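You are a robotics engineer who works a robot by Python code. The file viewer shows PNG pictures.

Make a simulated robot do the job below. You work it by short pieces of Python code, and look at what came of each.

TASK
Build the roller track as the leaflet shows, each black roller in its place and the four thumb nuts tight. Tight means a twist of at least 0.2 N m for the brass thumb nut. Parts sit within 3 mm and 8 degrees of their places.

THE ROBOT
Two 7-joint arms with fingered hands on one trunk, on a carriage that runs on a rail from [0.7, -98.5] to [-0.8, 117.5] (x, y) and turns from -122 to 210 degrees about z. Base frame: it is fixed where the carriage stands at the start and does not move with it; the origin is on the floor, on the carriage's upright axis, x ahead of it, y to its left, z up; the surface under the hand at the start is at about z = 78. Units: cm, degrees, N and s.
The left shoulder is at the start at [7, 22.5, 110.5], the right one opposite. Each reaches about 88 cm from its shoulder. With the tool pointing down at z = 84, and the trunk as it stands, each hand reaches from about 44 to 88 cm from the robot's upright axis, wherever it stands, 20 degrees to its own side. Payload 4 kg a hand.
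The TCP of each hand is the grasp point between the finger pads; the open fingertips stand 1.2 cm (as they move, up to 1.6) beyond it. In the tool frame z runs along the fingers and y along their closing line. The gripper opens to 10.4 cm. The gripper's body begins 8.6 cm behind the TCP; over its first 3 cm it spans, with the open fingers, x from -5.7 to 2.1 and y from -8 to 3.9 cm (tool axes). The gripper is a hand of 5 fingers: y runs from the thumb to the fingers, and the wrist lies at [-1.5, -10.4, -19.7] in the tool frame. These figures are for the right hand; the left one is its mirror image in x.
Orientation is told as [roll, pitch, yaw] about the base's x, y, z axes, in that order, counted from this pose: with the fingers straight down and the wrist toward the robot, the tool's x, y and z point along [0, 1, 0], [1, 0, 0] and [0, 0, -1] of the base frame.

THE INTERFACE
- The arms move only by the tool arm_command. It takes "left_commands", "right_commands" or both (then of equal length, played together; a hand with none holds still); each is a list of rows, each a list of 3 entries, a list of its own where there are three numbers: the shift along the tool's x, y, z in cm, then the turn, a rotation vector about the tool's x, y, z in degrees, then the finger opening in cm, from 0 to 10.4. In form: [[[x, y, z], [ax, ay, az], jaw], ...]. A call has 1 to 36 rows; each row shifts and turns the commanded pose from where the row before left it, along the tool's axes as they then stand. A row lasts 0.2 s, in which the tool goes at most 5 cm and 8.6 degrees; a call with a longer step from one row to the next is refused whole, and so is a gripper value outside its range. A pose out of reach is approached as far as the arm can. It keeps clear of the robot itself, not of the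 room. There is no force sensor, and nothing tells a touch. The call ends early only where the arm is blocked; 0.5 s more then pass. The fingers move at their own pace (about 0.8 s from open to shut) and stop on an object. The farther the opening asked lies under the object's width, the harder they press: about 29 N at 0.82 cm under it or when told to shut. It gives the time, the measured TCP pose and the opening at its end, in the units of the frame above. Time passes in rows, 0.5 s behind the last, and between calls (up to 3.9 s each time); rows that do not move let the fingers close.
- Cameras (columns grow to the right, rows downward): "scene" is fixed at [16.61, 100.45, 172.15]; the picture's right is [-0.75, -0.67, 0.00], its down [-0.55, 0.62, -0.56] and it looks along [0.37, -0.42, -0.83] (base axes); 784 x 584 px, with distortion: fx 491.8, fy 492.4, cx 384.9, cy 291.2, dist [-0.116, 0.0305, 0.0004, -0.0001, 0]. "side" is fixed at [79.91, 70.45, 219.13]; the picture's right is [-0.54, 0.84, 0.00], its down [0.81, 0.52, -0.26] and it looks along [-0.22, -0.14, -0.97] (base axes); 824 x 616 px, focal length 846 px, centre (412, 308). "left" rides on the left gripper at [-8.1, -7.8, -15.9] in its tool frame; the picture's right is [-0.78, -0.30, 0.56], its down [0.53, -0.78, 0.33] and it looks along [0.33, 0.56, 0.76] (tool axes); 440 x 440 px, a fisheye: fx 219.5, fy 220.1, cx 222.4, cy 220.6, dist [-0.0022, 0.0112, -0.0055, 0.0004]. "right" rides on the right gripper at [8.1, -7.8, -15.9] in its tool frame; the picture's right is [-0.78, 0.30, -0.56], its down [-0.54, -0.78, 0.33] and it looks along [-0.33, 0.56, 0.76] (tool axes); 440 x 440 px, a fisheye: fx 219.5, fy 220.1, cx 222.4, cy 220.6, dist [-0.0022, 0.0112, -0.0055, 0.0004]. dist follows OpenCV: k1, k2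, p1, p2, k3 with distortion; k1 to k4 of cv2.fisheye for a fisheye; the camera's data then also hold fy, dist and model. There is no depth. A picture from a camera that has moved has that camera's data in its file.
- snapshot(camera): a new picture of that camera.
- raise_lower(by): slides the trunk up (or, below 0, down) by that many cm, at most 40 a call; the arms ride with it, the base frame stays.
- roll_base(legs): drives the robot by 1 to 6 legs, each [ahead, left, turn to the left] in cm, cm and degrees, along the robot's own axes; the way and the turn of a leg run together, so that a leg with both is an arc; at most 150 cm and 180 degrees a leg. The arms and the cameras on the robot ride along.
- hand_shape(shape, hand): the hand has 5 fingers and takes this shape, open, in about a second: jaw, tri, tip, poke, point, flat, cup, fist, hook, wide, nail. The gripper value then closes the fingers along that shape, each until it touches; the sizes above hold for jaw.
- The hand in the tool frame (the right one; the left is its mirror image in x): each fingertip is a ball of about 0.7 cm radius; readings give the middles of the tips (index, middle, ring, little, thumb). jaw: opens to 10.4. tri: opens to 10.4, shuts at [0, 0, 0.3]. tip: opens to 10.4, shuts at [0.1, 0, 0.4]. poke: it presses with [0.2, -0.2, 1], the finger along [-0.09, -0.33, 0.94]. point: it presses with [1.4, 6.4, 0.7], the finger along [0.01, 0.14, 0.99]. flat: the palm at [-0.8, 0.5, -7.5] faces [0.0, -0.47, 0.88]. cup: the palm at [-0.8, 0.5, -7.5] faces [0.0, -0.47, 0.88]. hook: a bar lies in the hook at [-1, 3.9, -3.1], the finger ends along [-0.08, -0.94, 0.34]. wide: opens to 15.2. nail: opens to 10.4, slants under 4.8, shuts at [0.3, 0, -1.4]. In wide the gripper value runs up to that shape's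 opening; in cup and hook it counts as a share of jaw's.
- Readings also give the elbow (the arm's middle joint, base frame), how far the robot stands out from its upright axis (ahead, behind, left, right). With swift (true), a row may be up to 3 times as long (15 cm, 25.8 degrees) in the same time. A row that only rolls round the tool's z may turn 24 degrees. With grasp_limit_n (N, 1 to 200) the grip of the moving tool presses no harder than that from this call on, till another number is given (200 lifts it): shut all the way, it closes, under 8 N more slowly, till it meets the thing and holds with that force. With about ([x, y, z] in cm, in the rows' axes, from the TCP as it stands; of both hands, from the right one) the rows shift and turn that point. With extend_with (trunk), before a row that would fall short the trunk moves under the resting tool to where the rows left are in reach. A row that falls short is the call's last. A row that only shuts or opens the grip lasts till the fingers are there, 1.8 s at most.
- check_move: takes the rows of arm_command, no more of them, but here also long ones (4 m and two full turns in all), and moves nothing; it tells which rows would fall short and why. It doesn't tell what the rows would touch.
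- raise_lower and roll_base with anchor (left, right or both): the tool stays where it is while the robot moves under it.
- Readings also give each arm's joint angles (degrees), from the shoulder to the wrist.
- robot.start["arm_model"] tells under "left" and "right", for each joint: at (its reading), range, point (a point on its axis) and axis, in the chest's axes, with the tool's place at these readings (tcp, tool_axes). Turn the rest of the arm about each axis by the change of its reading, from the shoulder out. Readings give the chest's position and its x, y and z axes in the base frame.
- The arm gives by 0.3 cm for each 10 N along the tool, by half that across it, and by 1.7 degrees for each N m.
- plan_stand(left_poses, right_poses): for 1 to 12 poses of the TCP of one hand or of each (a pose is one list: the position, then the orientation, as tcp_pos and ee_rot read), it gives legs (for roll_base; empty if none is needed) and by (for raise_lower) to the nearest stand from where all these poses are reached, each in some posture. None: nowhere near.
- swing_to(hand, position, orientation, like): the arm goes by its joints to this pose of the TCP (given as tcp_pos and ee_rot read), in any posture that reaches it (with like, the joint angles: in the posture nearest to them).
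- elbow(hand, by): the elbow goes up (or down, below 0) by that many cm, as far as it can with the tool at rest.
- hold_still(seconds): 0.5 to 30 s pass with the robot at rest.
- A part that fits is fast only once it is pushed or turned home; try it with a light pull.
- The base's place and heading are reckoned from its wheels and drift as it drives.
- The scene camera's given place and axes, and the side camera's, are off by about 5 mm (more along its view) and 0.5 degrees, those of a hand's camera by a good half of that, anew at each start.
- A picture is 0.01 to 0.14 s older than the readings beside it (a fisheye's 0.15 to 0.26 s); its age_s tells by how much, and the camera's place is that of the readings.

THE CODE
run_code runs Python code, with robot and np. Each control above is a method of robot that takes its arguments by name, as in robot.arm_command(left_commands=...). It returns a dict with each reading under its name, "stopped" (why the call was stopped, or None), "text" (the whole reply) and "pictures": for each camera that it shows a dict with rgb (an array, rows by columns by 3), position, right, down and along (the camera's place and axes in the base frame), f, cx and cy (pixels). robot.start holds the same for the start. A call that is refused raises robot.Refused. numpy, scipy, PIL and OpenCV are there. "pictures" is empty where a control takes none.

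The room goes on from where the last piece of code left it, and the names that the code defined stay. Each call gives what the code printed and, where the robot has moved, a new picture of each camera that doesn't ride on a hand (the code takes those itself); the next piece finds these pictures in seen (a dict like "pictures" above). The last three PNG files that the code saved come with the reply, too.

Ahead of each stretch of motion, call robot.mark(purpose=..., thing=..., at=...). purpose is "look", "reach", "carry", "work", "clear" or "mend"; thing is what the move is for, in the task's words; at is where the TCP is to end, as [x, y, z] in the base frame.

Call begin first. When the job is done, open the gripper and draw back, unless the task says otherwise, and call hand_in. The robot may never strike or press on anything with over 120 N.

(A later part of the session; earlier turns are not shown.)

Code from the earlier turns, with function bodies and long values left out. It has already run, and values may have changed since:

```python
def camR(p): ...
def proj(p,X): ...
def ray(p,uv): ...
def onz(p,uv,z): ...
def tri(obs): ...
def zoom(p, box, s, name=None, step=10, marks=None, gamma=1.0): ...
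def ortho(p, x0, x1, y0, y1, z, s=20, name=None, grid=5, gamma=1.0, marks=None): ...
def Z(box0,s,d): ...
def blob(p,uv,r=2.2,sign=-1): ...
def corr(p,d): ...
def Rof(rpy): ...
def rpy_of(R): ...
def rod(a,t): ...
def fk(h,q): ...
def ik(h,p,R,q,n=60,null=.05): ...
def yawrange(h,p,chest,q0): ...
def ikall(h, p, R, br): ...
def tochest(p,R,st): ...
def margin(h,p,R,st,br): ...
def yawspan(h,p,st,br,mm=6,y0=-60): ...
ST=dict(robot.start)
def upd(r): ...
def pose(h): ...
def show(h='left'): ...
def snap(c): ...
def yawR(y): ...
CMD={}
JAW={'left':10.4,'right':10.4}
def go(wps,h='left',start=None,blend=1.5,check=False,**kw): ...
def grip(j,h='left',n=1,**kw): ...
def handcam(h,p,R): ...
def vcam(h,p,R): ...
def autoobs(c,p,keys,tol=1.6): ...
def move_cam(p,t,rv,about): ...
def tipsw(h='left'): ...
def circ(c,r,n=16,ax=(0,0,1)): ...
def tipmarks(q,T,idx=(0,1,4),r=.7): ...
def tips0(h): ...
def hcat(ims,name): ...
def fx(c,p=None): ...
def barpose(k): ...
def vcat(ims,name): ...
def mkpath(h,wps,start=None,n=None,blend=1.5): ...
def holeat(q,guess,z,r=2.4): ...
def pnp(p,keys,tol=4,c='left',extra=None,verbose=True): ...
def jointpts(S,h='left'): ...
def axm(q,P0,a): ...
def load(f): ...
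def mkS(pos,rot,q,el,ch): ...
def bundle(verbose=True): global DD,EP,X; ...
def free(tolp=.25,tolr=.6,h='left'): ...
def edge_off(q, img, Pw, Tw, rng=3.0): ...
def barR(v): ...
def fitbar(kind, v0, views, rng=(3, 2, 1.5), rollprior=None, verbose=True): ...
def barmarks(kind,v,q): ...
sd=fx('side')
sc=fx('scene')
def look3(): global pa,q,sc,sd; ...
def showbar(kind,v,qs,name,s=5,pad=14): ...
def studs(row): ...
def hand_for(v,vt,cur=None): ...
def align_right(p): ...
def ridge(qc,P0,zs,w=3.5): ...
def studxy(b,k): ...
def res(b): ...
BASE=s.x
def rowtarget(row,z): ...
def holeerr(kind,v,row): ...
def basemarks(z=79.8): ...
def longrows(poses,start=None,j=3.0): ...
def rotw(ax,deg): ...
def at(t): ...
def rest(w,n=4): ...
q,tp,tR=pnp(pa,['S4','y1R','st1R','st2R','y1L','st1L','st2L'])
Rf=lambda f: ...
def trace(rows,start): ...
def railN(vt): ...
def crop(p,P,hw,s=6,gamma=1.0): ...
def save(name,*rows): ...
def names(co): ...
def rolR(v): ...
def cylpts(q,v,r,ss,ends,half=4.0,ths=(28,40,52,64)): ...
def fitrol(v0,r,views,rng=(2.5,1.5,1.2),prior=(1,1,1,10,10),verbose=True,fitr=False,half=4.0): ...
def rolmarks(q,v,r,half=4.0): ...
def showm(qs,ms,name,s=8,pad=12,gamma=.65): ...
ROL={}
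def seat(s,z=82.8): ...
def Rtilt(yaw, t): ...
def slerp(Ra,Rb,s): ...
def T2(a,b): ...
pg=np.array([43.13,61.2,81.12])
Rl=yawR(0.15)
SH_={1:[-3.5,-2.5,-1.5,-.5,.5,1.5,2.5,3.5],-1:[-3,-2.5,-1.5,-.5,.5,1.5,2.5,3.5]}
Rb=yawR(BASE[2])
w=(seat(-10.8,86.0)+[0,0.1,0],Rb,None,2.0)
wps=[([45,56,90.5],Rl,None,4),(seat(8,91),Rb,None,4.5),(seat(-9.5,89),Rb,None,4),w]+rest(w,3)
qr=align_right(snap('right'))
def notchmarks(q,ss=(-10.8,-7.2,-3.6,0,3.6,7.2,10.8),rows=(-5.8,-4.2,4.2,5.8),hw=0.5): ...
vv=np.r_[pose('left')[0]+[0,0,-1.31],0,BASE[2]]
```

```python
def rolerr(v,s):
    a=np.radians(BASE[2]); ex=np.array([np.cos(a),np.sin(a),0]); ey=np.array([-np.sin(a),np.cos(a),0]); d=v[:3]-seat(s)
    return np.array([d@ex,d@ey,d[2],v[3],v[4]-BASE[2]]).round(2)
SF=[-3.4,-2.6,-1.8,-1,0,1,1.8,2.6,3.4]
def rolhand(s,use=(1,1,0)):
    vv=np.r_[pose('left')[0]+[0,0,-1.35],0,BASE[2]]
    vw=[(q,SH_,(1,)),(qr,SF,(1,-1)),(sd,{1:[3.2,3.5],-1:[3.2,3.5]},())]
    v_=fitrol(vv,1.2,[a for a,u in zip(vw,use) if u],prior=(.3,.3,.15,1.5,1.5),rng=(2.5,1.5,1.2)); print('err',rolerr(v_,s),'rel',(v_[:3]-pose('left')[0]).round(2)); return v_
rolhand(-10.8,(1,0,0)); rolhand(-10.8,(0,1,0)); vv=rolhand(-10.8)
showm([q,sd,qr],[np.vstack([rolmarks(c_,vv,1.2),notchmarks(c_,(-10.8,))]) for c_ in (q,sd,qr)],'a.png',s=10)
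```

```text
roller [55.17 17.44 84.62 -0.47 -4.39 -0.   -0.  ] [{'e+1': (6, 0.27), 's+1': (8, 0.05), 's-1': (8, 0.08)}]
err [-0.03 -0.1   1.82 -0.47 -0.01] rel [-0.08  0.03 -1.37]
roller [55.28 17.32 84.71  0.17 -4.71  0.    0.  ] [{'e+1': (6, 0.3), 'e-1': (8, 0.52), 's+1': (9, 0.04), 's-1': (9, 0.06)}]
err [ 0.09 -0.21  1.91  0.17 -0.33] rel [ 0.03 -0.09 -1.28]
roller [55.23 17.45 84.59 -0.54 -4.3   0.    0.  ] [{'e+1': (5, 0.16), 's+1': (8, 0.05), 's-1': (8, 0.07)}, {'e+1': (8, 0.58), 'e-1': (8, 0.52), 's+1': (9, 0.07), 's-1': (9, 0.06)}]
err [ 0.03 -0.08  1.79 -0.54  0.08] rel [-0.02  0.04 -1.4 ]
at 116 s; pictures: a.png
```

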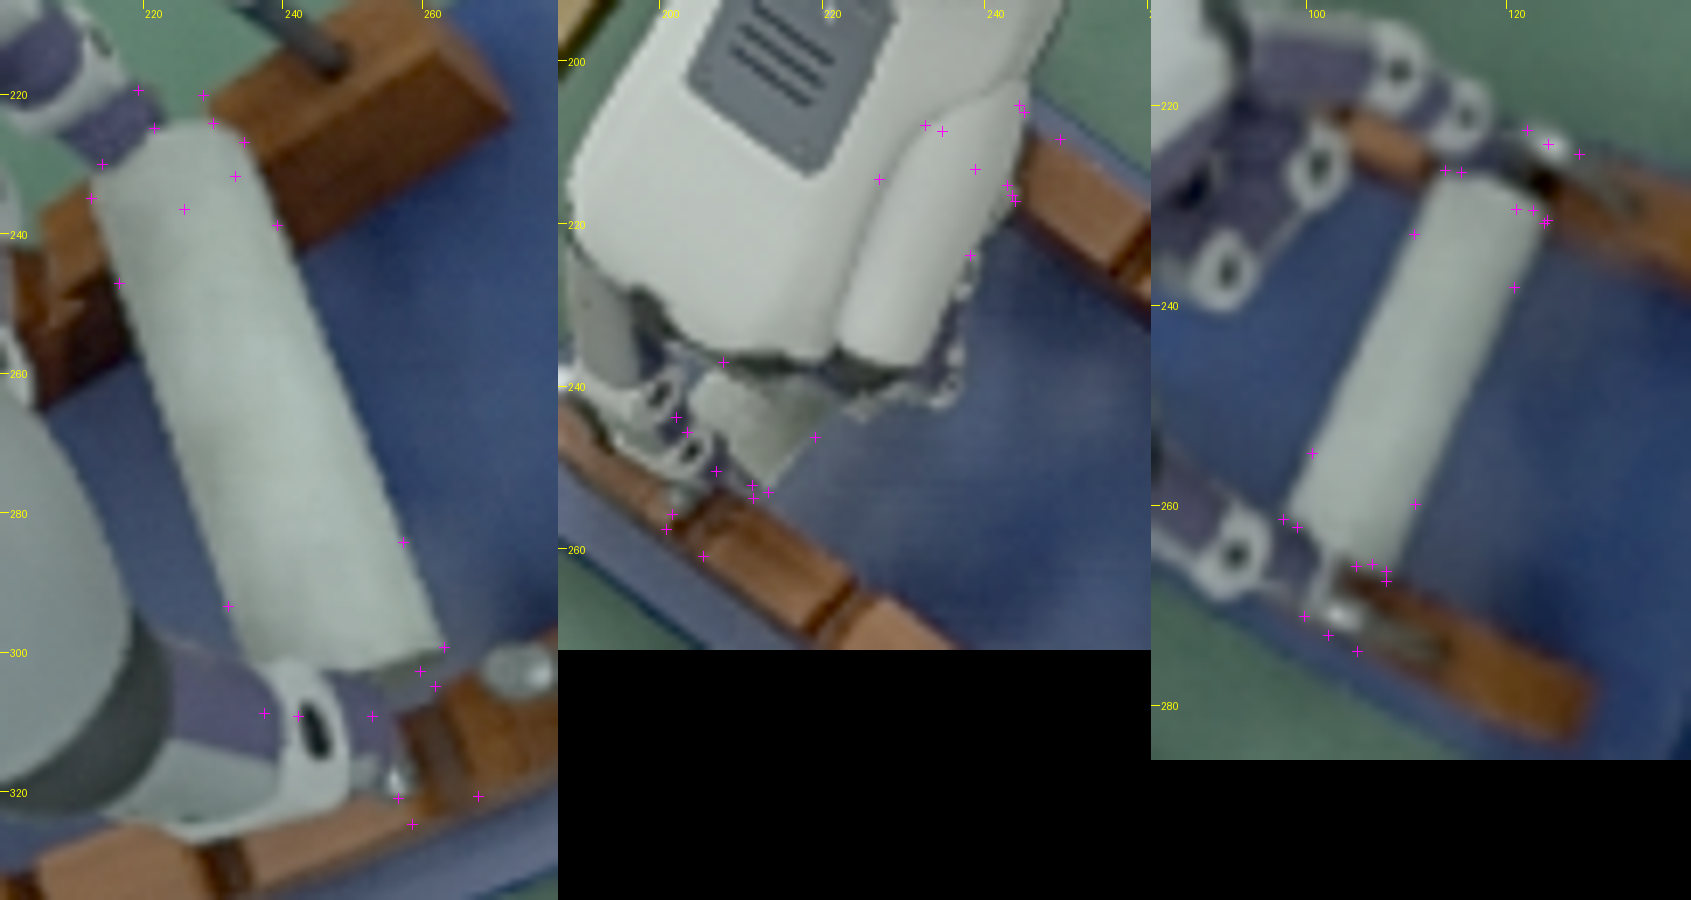

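```python
pc=CMD['left'][0]+[-0.02,0.1,0]; pd=pc.copy(); pd[2]=84.35
go([(pc+[0,0,-0.6],Rb,None,0.7),(pd,Rb,None,0.5)],start=CMD['left'])
robot.mark(purpose='clear',thing='grey roller',at=(pd+[0,0,3]).round(1).tolist())
grip(9.0)
look3(); qr=align_right(snap('right')); print(tipsw()[[0,4]].round(2))
vs_=np.r_[seat(-10.8),0,BASE[2]]
v_=fitrol(vs_,1.2,[(q,SH_,(1,)),(qr,SF,(1,-1))],prior=(.3,.3,.3,2,2)); print(rolerr(v_,-10.8))
showm([q,sd,qr],[np.vstack([rolmarks(c_,vs_,1.2),notchmarks(c_,(-10.8,))]) for c_ in (q,sd,qr)],'a.png',s=10)
```

```text
rows 5 err [-0.04 -0.24  0.17] [-0.01 -0.1  -0.12]
t 116.7 stopped None pos [55.15, 17.5, 84.52] rot [0.0, -0.1, -4.5] w 7.7 q [62.3, 14.6, -85.9, 89.1, 26.1, -84.1, 88.0] elbow [42.71, 51.82, 106.91] chest [-0.18, 32.96, 122.32]
  tips [[0.03, 4.41, 0.4], [0.91, -0.3, -5.76], [2.54, -0.46, -6.6], [3.66, -0.66, -7.13], [-0.17, -4.74, 0.23]]
t 118.0 stopped None pos [55.16, 17.49, 84.5] rot [0.0, -0.1, -4.4] w 8.96 q [62.2, 14.6, -85.9, 89.0, 26.0, -84.1, 88.0] elbow [42.71, 51.82, 106.91] chest [-0.18, 32.96, 122.32]
  tips [[0.03, 5.17, 0.43], [0.95, -0.36, -4.78], [2.49, -0.69, -5.65], [3.65, -0.71, -6.21], [0.03, -5.39, 0.32]]
right shift [[-0.3700000047683716, -0.03999999910593033], [-0.6000000238418579, -0.019999999552965164], [-0.6899999976158142, 0.05999999865889549]]
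[[60.32 17.12 84.08]
 [49.79 17.93 84.17]]
roller [55.19 17.6  82.73  1.14 -4.1   0.    0.  ] [{'e+1': (8, 0.09), 's+1': (8, 0.09), 's-1': (8, 0.16)}, {'e+1': (8, 0.54), 'e-1': (8, 0.28), 's+1': (9, 0.16), 's-1': (9, 0.08)}]
[-0.02  0.07 -0.07  1.14  0.28]
at 118 s; pictures: scene, side, a.png
```

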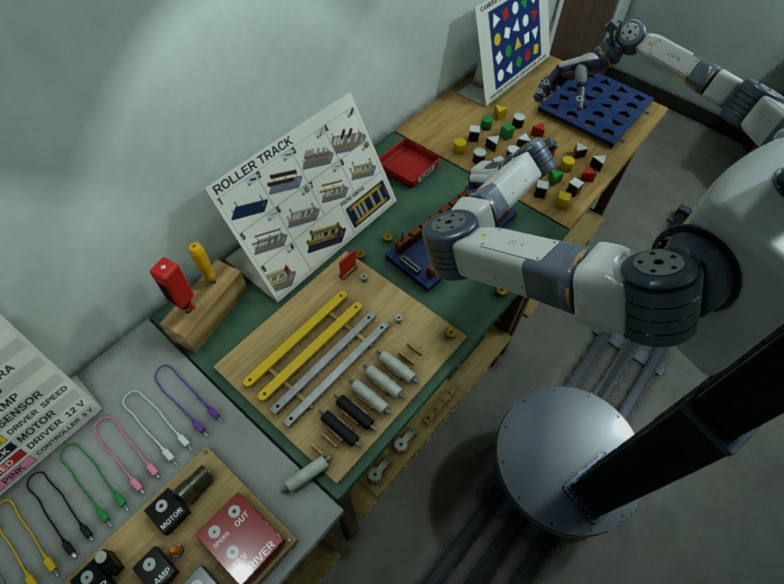

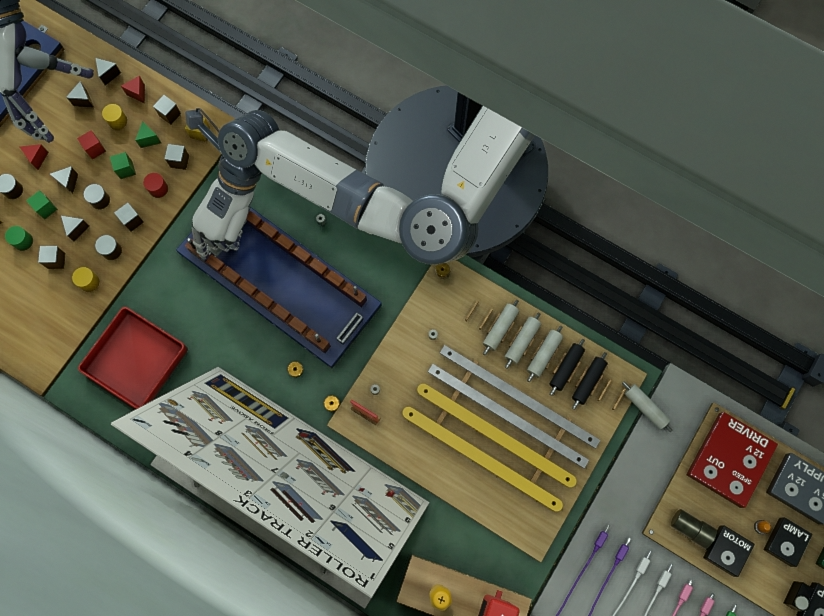

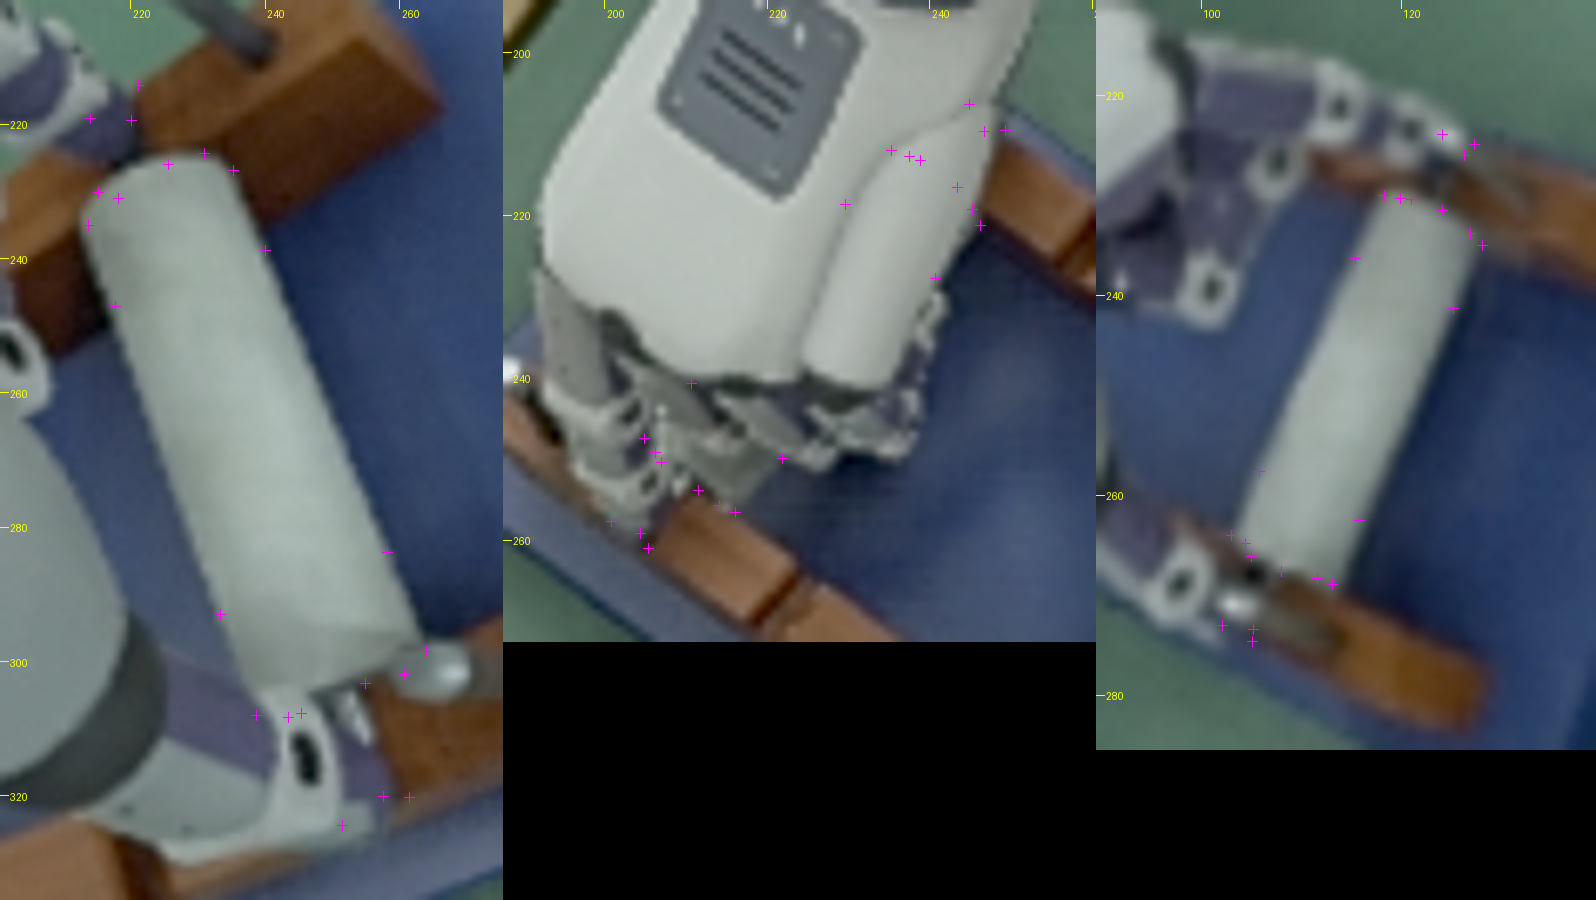

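```python
def pickrol(k,s,yaw=0.15,dy=0.13):
    name='black roller' if k[0]=='b' else 'grey roller'
    pc,Rc=CMD['left']; r=ROL[k]; pg=np.array([r[0]+0.02,r[1]+dy,81.15]); Rl=yawR(yaw)
    robot.mark(purpose='reach',thing=name,at=pg.round(1).tolist())
    s0=(pc-seat(0))[1]
    wps=[(pc+[0,0,2.0],Rc,None,2.0),(seat(min(s0+4,10),89.8),Rc,None,4),([51.5,max(46,pc[1]+8),89.8],Rl,None,4.7),(pg+[0,-0.5,4.5],Rl,None,4.5),(pg+[0,0,2.0],Rl,None,1.6),(pg,Rl,None,0.8)]
    if s0>8: wps[:2]=[(pc+[0,0,2.0],Rc,None,2.0),(pc+[0,0,5.2],Rc,None,3)]
    go(wps,start=CMD['left'])
    grip(0,grasp_limit_n=12)
    return ST['left_jaw_opening'] if 'left_jaw_opening' in ST else None
def carryrol(s,name,pre=None):
    pc,Rc=CMD['left']; robot.mark(purpose='carry',thing=name,at=seat(s,84.5).round(1).tolist())
    w=(seat(s,86.0)+[-0.02,0.2,0],Rb,None,1.8)
    wps=[(pc+[0,0,2.2],Rc,None,1.1)]+(pre or [(pc+[2,-5,8],Rc,None,4)])+[([53,44,91],Rb,None,4.6)]+([(seat(s+3,90.3),Rb,None,4.5)] if s<8 else [(seat(s,90.8),Rb,None,3.5)])+[(seat(s,87.6)+[-0.02,0.2,0],Rb,None,3),w]+rest(w,3)
    go(wps,start=CMD['left'])
    global qr
    look3(); qr=align_right(snap('right'))
    v_=rolhand(s); showm([q,sd,qr],[np.vstack([rolmarks(c_,v_,1.2),notchmarks(c_,(s,))]) for c_ in (q,sd,qr)],'a.png',s=8); return v_
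print([k for k in ST if 'left' in k])
pickrol('g2',-7.2)
print(tipsw()[[0,4]].round(2))
```

```text
['left_tcp_pos', 'left_ee_rot', 'left_grip_width', 'left_shape', 'left_fingertips', 'left_joint angles', 'left_elbow', 'trunk travel left (down, up)', "left joints allow a turn about the tool's z of"]
rows 18 err [ 0.04 -0.17  0.1 ] [ 0.2   0.1  -0.25]
t 121.9 stopped None pos [43.16, 65.31, 81.25] rot [0.2, 0.1, -0.1] w 8.96 q [44.7, 95.3, -97.2, 127.8, 2.2, -41.6, 99.4] elbow [20.17, 85.96, 123.07] chest [-0.17, 32.96, 122.41]
  tips [[0.03, 5.17, 0.43], [0.95, -0.36, -4.78], [2.49, -0.73, -5.6], [3.69, -0.8, -6.16], [0.03, -5.39, 0.32]]
t 123.2 stopped None pos [43.18, 65.14, 81.41] rot [0.2, 0.2, -0.1] w 8.01 q [44.7, 95.4, -97.1, 127.8, 2.5, -41.6, 99.1] elbow [20.17, 85.96, 123.07] chest [-0.19, 32.96, 122.41]
  tips [[0.01, 4.57, 0.41], [0.86, -0.42, -5.36], [2.5, -0.72, -5.95], [3.49, -0.82, -6.6], [-0.01, -4.59, 0.34]]
[[47.75 65.14 80.98]
 [38.59 65.14 81.09]]
at 123 s; pictures: scene, side
```

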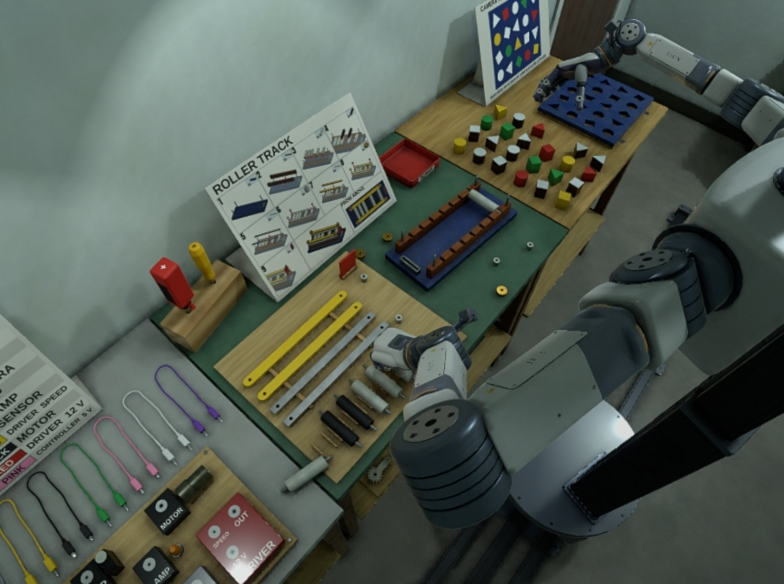

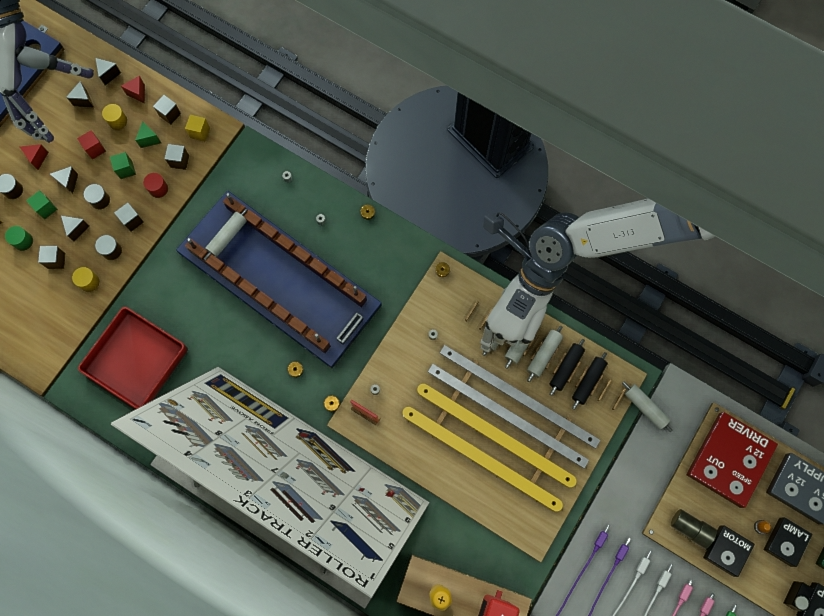

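```python
look3()
v_=fitrol(ROL['g2'],1.2,[(q,SH_,(1,))],prior=(.3,.3,.05,.5,1)); print(v_[:3]-pose('left')[0])
zoom(q,(150,170,330,350),5,'b.png',step=50,marks=np.vstack([rolmarks(q,ROL['g2'],1.2)]+[proj(q,tipsw()[[0,4]])]))
```

```text
roller [43.16 65.35 79.78 -0.03  0.32  0.    0.  ] [{'e+1': (8, 0.16), 's+1': (4, 0.09), 's-1': (7, 0.16)}]
[-0.02  0.21 -1.63]
at 123 s; pictures: b.png
```

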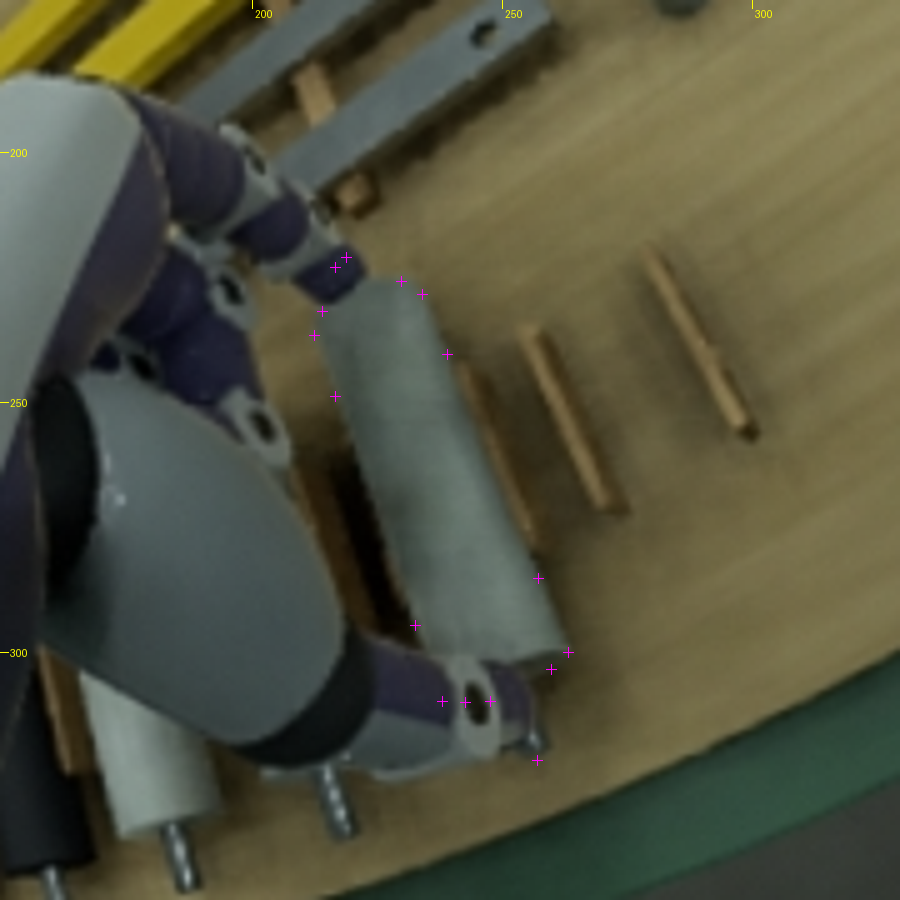

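```python
v_=carryrol(-7.2,'grey roller')
```

```text
rows 18 err [-0.11 -0.09  0.03] [ 0.29 -0.12  0.08]
t 127.3 stopped None pos [55.35, 21.23, 86.03] rot [0.3, -0.1, -4.3] w 0.01 q [61.6, 20.7, -83.4, 96.0, 26.3, -86.1, 86.1] elbow [42.72, 55.33, 107.28] chest [-0.18, 32.96, 122.37]
  tips [[-0.13, 0.37, 0.44], [0.92, -0.45, -5.04], [2.45, -0.68, -5.92], [3.61, -0.79, -6.48], [0.02, -0.57, 0.31]]
right shift [[-0.3499999940395355, -0.03999999910593033], [-0.550000011920929, -0.03999999910593033], [-0.6299999952316284, 0.07000000029802322]]
roller [55.48 21.43 84.48  0.61 -5.28 -0.   -0.  ] [{'e+1': (4, 0.12), 's+1': (1, 0.07), 's-1': (2, 0.28)}, {'e+1': (4, 0.22), 'e-1': (8, 0.06), 's-1': (4, 0.18)}]
err [-0.03  0.3   1.68  0.61 -0.9 ] rel [ 0.13  0.2  -1.55]
at 127 s; pictures: scene, side, a.png
```

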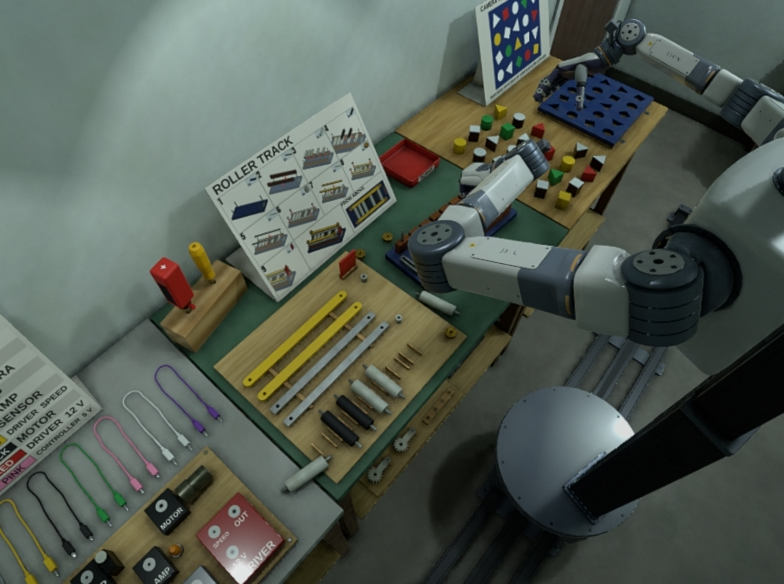

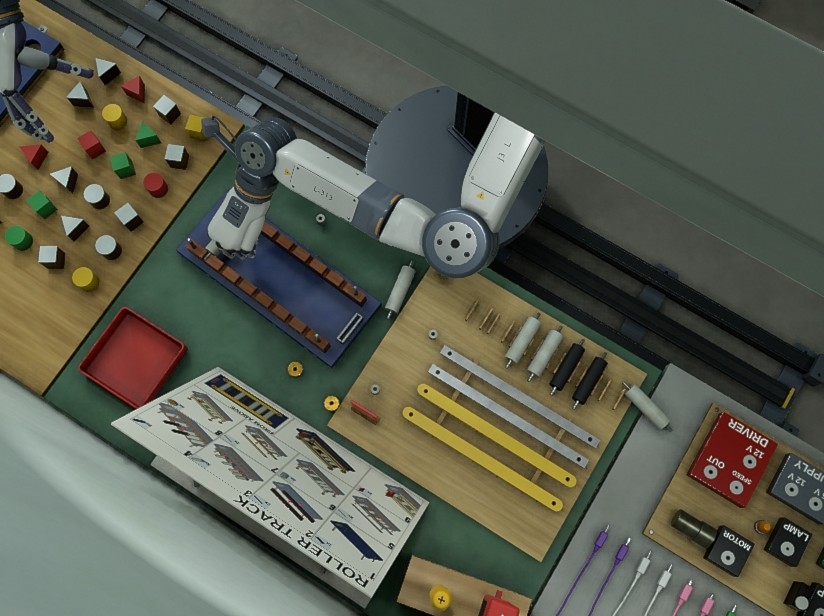

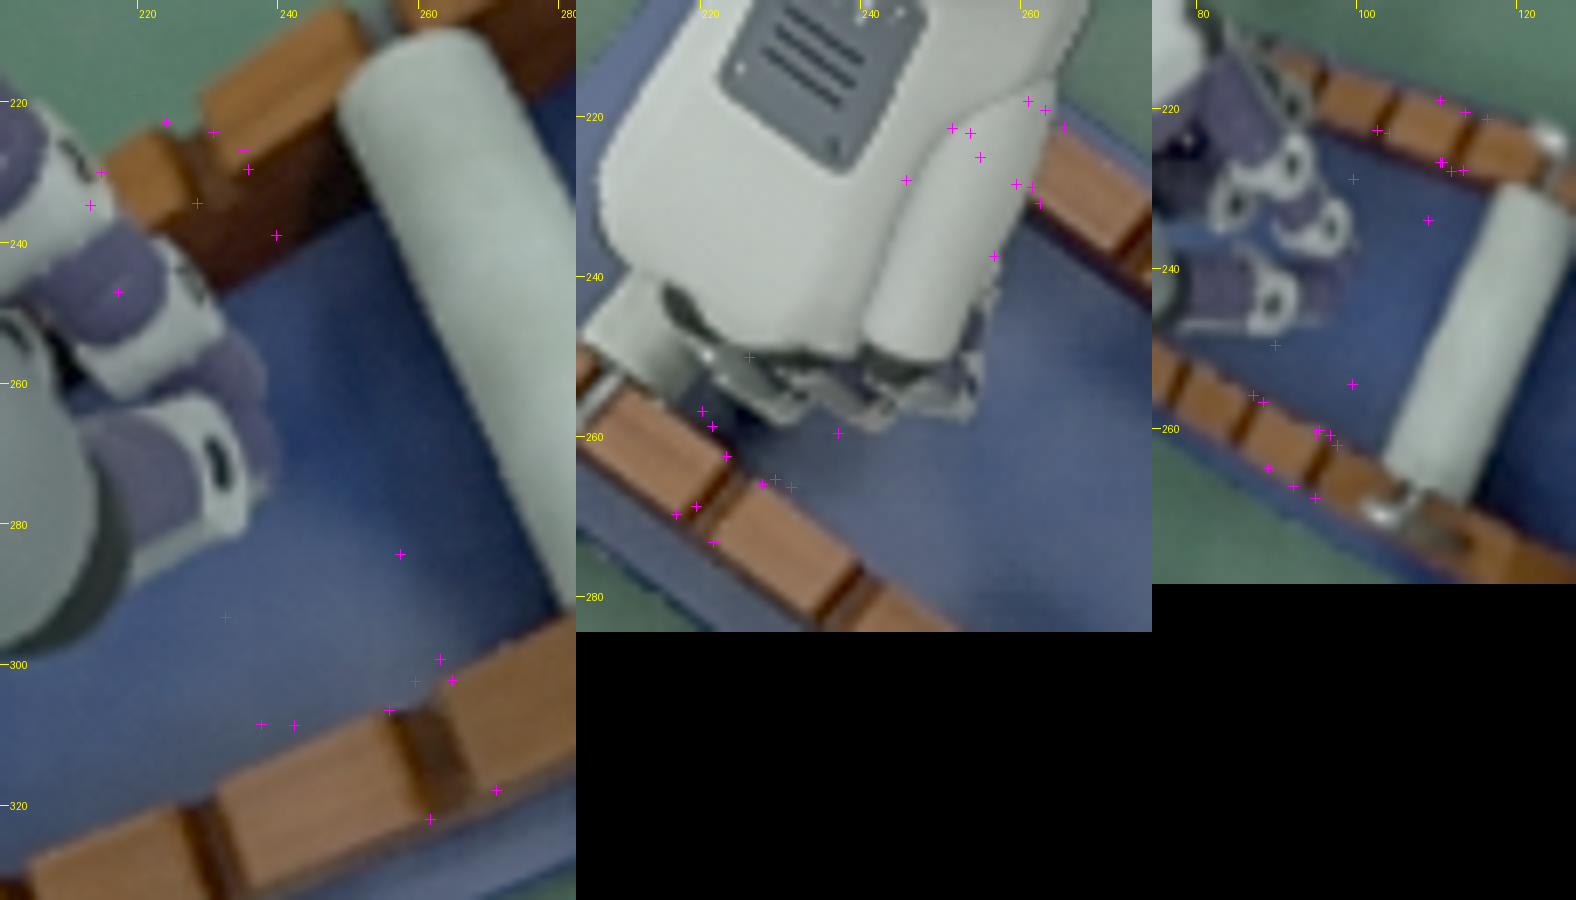

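```python
qv=vcam('left',np.array([55.25,17.41,85.99]),yawR(-4.4)); Rv=yawR(-4.4)
for nm,a,b in [('thumb IP',(244.5,311),(93,264.7)),('index DIP',(213.5,212.5),(116.2,221.2)),('index PIP',(200.8,201.8),(109.5,216.5))]:
    P,e=tri([(qv,a),(qr,b)]); print(nm,(Rv.T@(P-[55.25,17.41,85.99])).round(2),e)
look3()
c0=onz(sd,(400.5,289),79.2); print(c0)
vd=fitrol([c0[0],c0[1],79.2,0,-2],1.2,[(sd,SF,(1,-1)),(sc,SF,(1,-1))],prior=(1,1,.05,.5,10),rng=(3,2,1.5))
showm([sd,sc],[rolmarks(c_,vd,1.2) for c_ in (sd,sc)],'a.png',s=10,pad=25)
```

```text
thumb IP [-0.98 -5.01 -1.98] [array([-1.2, -1. ]), array([0.1, 0.6])]
index DIP [-0.74  4.76 -0.86] [array([-1.5, -0.6]), array([0.4, 0.7])]
index PIP [-1.05  4.61 -3.29] [array([-2.1, -0.7]), array([0.6, 0.8])]
[46.48 47.34 79.2 ]
roller [46.59 47.28 79.37  0.04 10.2  -0.    0.  ] [{'e+1': (3, 1.01), 'e-1': (8, 0.08), 's+1': (9, 0.07), 's-1': (9, 0.06)}, {'e+1': (8, 0.23), 'e-1': (8, 0.16), 's+1': (9, 0.25), 's-1': (8, 0.15)}]
at 127 s; pictures: a.png
```

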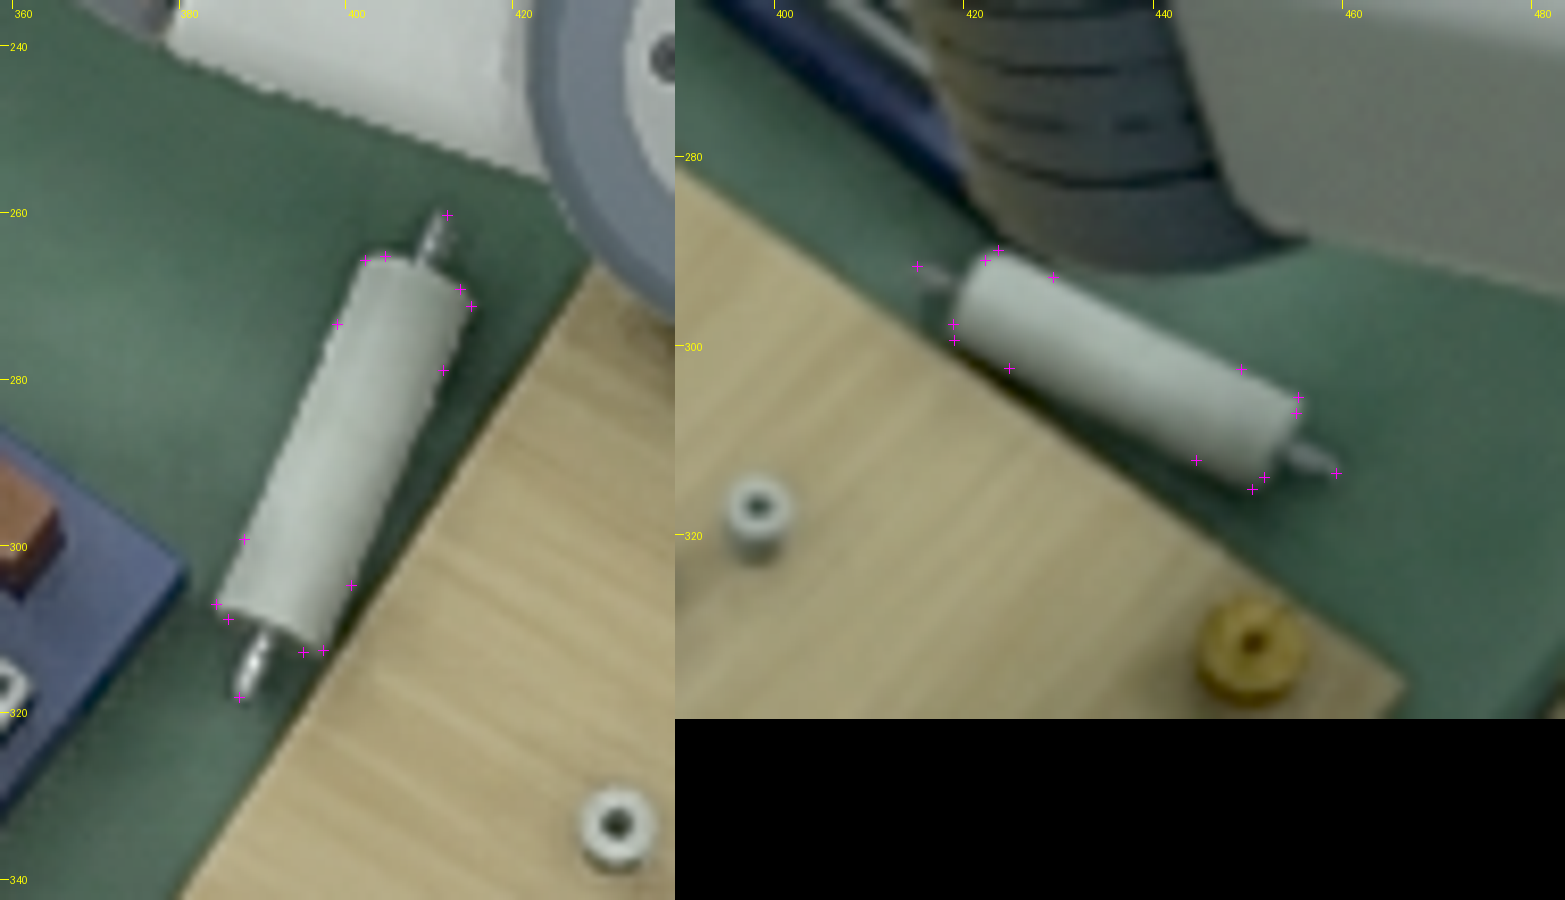

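```python
robot.mark(purpose='mend',thing='grey roller',at=[46.6,47.3,80.2])
TI=-3.3; Rd=Rtilt(10.2,TI); pc,Rc=CMD['left']
go([(pc+[0,3,3.5],Rc,None,3),([49,42,90],Rd,None,4.5),([46.6,47.4,87.5],Rd,None,3.5)],start=CMD['left'])
upd(robot.hand_shape(shape='tri',hand='left')); JAW['left']=10.4
w=([46.58,47.4,82.0],Rd,8.8,1.8)
go([w]+rest(w,4),start=CMD['left'])
look3(); print(tipsw()[[0,1,4]].round(2))
vd=fitrol([46.59,47.28,79.22,0,10.2],1.2,[(q,SH_,(1,-1))],prior=(.5,.5,.05,.3,3),fitr=True)
zoom(q,(150,170,330,350),5,'b.png',step=50,marks=np.vstack([rolmarks(q,vd,1.2)]+[proj(q,tipsw()[[0,1,4]])]))
```

```text
rows 10 err [-0.17 -0.04  0.11] [ 0.02 -0.1  -0.  ]
t 130.0 stopped None pos [46.43, 47.36, 87.61] rot [0.0, 3.2, 10.2] w 0.01 q [51.4, 64.7, -80.4, 134.5, 26.9, -87.4, 98.1] elbow [32.38, 78.36, 112.59] chest [-0.21, 33.08, 122.54]
  tips [[-0.13, 0.37, 0.44], [0.78, -0.3, -5.7], [2.52, -0.57, -6.46], [3.68, -0.56, -6.81], [0.33, -0.35, 0.25]]
rows 6 err [ 0.15 -0.05  0.17] [ 0.12 -0.08  0.19]
t 132.6 stopped None pos [46.73, 47.35, 82.17] rot [0.1, 3.2, 10.4] w 9.01 q [45.7, 62.2, -83.0, 128.2, 19.5, -82.2, 100.1] elbow [32.23, 77.86, 110.11] chest [-0.21, 33.09, 122.54]
  tips [[-0.82, 5.11, 0.5], [0.89, 5.14, 0.41], [2.52, -0.73, -5.52], [3.63, -0.82, -6.21], [0.01, -5.21, 0.28]]
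[[51.87 47.46 81.38]
 [51.59 49.15 81.48]
 [41.6  46.42 82.18]]
roller [46.51 47.39 79.22 -0.06 10.1   0.    0.05] [{'e+1': (8, 0.12), 'e-1': (4, 0.3), 's+1': (8, 0.1), 's-1': (8, 0.14)}]
at 133 s; pictures: scene, side, b.png
```

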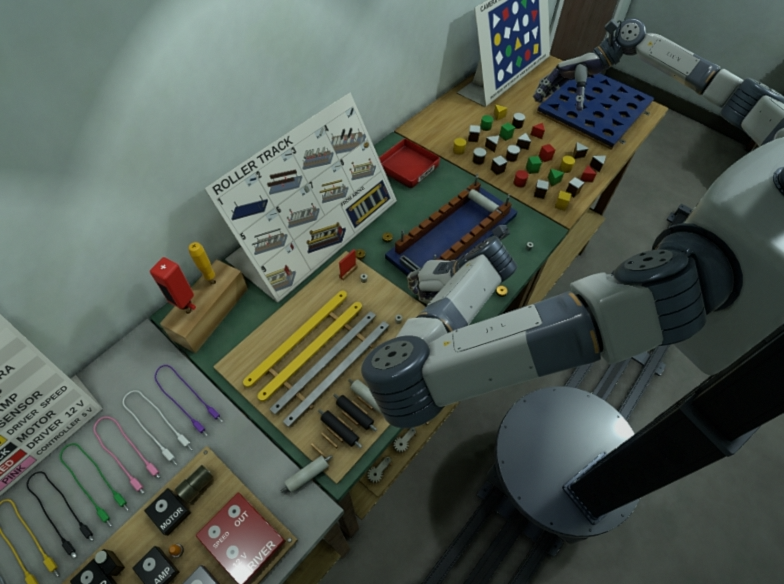

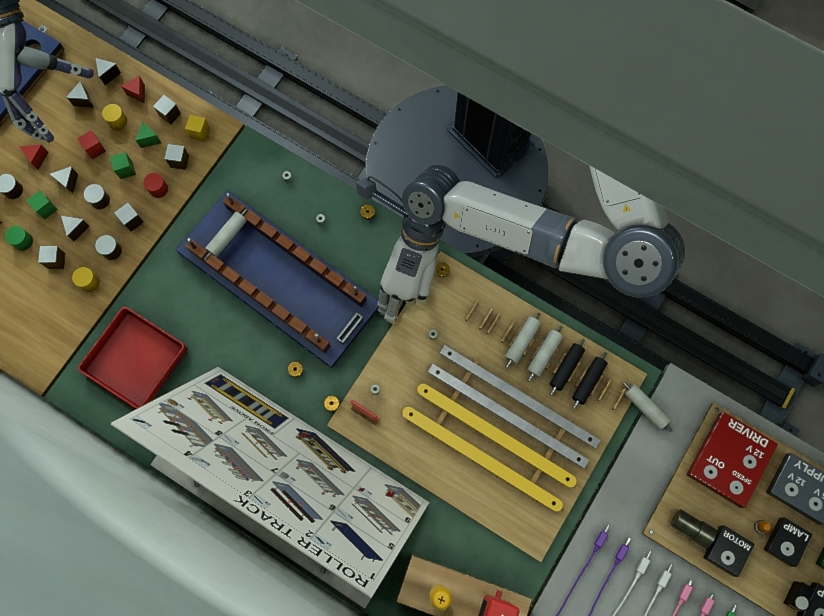

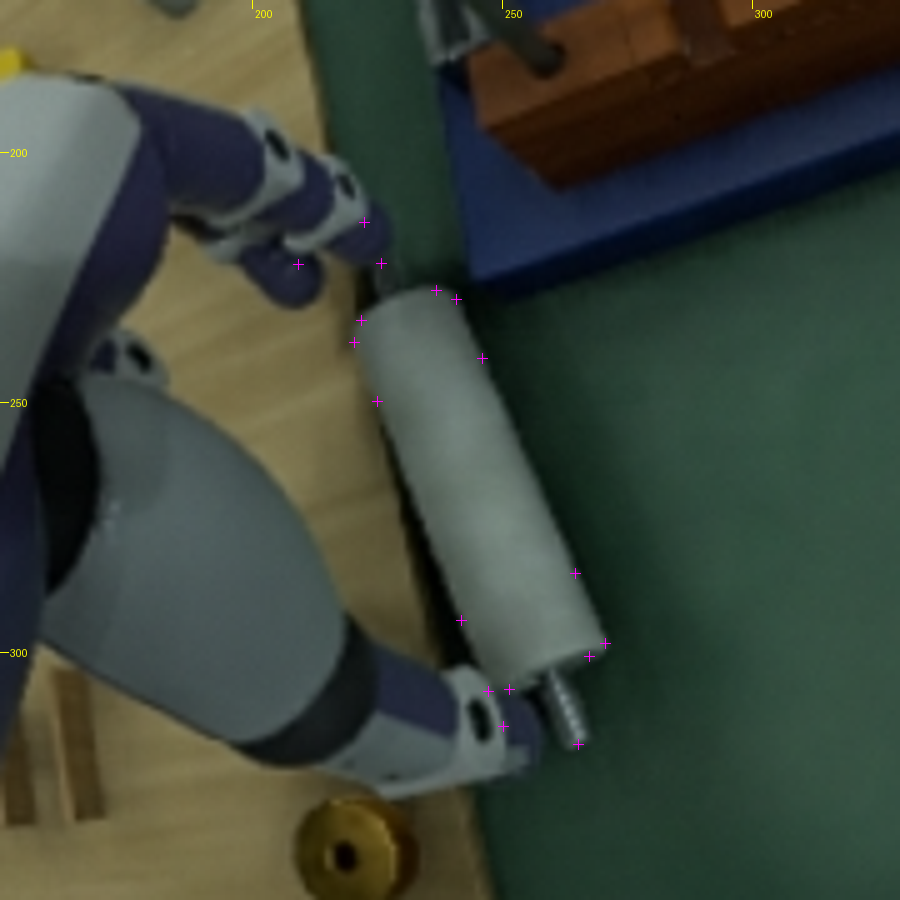

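```python
pg=np.array([46.42,47.43,80.07])
go([(pg+[0,0,1.2],Rd,None,0.8),(pg,Rd,None,0.6)],start=CMD['left'])
print(tipsw()[[0,1,4]].round(2))
grip(0,grasp_limit_n=12)
print(tipsw()[[0,1,4]].round(2))
look3(); qa=q
vd=fitrol(vd,1.2,[(q,SH_,(1,))],prior=(.5,.5,.05,.3,3)); print(vd[:3]-pose('left')[0])
zoom(q,(150,170,330,350),5,'b.png',step=50,marks=np.vstack([rolmarks(q,vd,1.2)]+[proj(q,tipsw()[[0,1,4]])]))
```

```text
rows 5 err [-0.09 -0.05  0.2 ] [ 0.12 -0.08  0.19]
t 134.1 stopped None pos [46.33, 47.38, 80.27] rot [0.1, 3.2, 10.4] w 9.06 q [45.2, 61.1, -85.6, 125.9, 17.1, -80.3, 101.8] elbow [32.34, 77.27, 109.8] chest [-0.22, 33.07, 122.53]
  tips [[-0.93, 5.13, 0.58], [0.89, 5.14, 0.41], [2.52, -0.73, -5.52], [3.63, -0.82, -6.21], [-0.01, -5.1, 0.4]]
[[51.5  47.39 79.4 ]
 [51.19 49.18 79.58]
 [41.3  46.45 80.16]]
t 134.8 stopped None pos [46.47, 47.35, 80.25] rot [0.1, 3.5, 10.3] w 8.68 q [45.3, 61.1, -85.4, 126.0, 17.5, -80.3, 101.6] elbow [31.92, 77.65, 109.88] chest [-0.23, 33.08, 122.52]
  tips [[-0.77, 4.76, 0.49], [0.87, 4.67, 0.43], [2.49, -0.69, -6.14], [3.6, -0.78, -6.74], [0.01, -4.61, 0.45]]
[[51.25 47.44 79.47]
 [50.87 49.04 79.54]
 [41.91 46.53 80.08]]
roller [46.65 47.51 79.23 -0.05 11.12  0.    0.  ] [{'e+1': (8, 0.1), 's+1': (8, 0.05), 's-1': (8, 0.17)}]
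[ 0.18  0.16 -1.02]
at 135 s; pictures: scene, side, b.png
```

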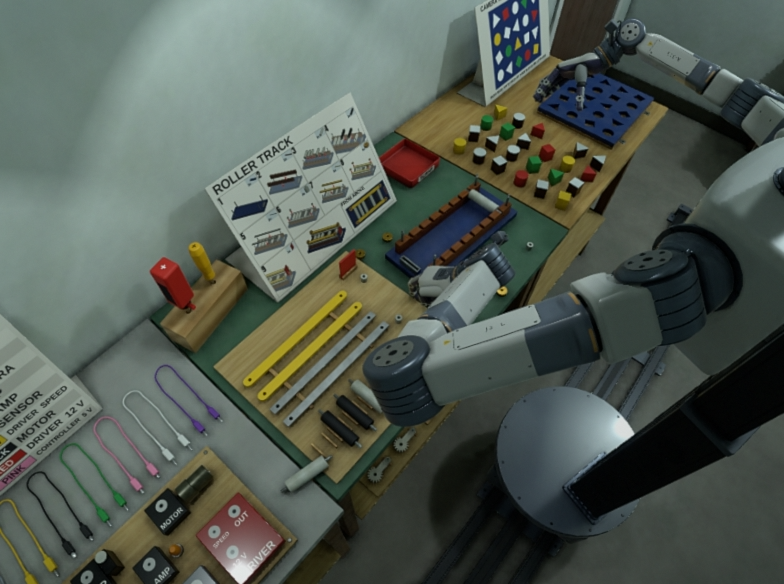

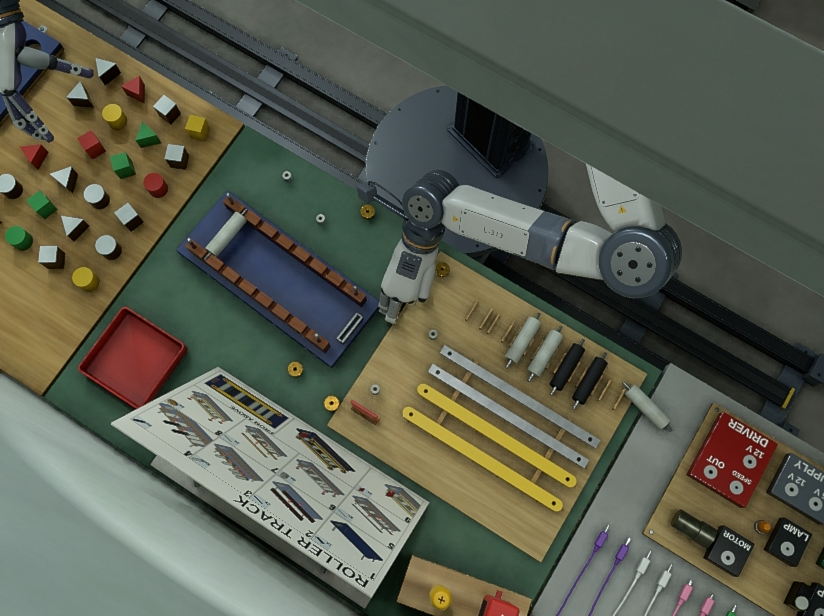

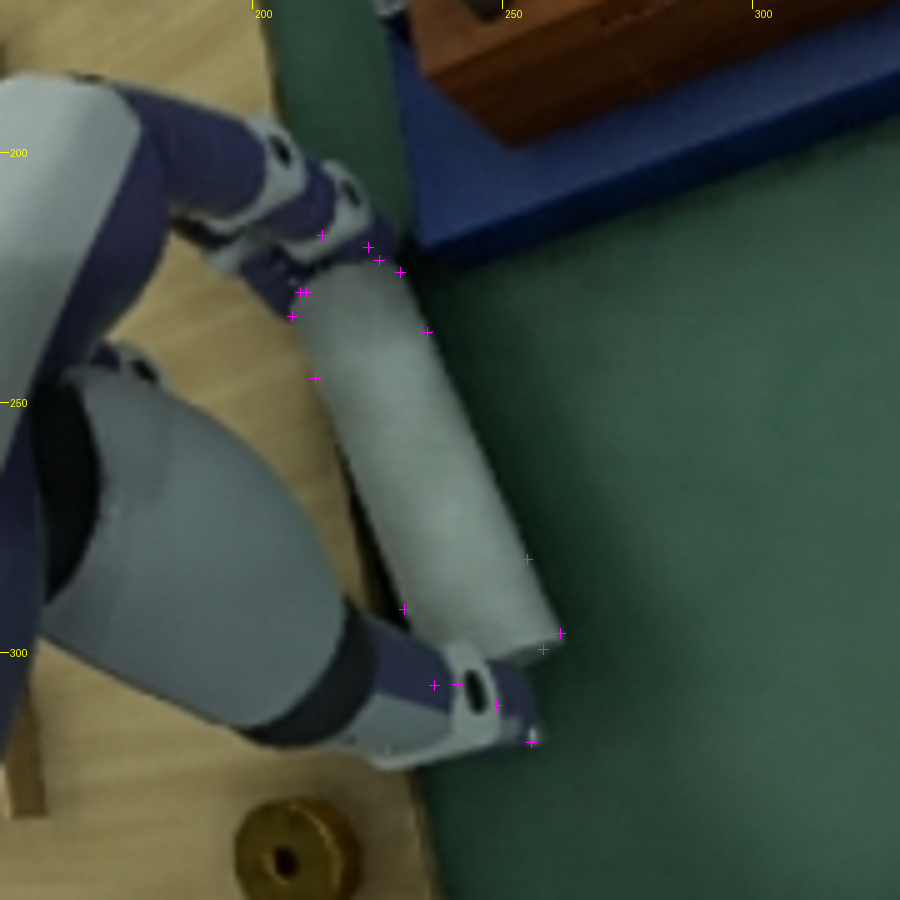

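```python
robot.mark(purpose='carry',thing='grey roller',at=seat(-7.2,84.5).round(1).tolist())
go([(pg+[0,0,0.5],Rd,None,0.3),(pg+[0,0,2.5],Rd,None,1.2)],start=CMD['left'])
look3(); print(tipsw()[[0,1,4]].round(2))
vv=np.r_[pose('left')[0]+[0.1,0.1,-1.05],0,11]
vv=fitrol(vv,1.2,[(q,SH_,(1,))],prior=(.3,.3,.1,1,2)); print(vv[:3]-pose('left')[0])
hcat([zoom(c_,(170,180,290,340),6,step=20,marks=None) for c_ in (qa,q)],'b.png')
```

```text
rows 5 err [ 0.01 -0.22  0.2 ] [ 0.12 -0.08 -0.01]
t 136.1 stopped None pos [46.43, 47.21, 82.77] rot [0.1, 3.2, 10.2] w 8.11 q [46.9, 62.3, -83.7, 129.1, 20.1, -82.9, 100.4] elbow [32.2, 77.53, 110.75] chest [-0.2, 33.08, 122.52]
  tips [[-0.84, 4.72, 0.43], [0.87, 4.67, 0.43], [2.53, -0.55, -6.56], [3.67, -0.5, -7.15], [0.01, -4.61, 0.45]]
[[51.19 47.21 82.08]
 [50.84 48.89 82.08]
 [41.87 46.4  82.58]]
roller [46.6  47.23 81.67  0.02 11.32 -0.    0.  ] [{'e+1': (8, 0.26), 's+1': (8, 0.02), 's-1': (8, 0.11)}]
[ 0.17  0.02 -1.1 ]
at 136 s; pictures: scene, side, b.png
```

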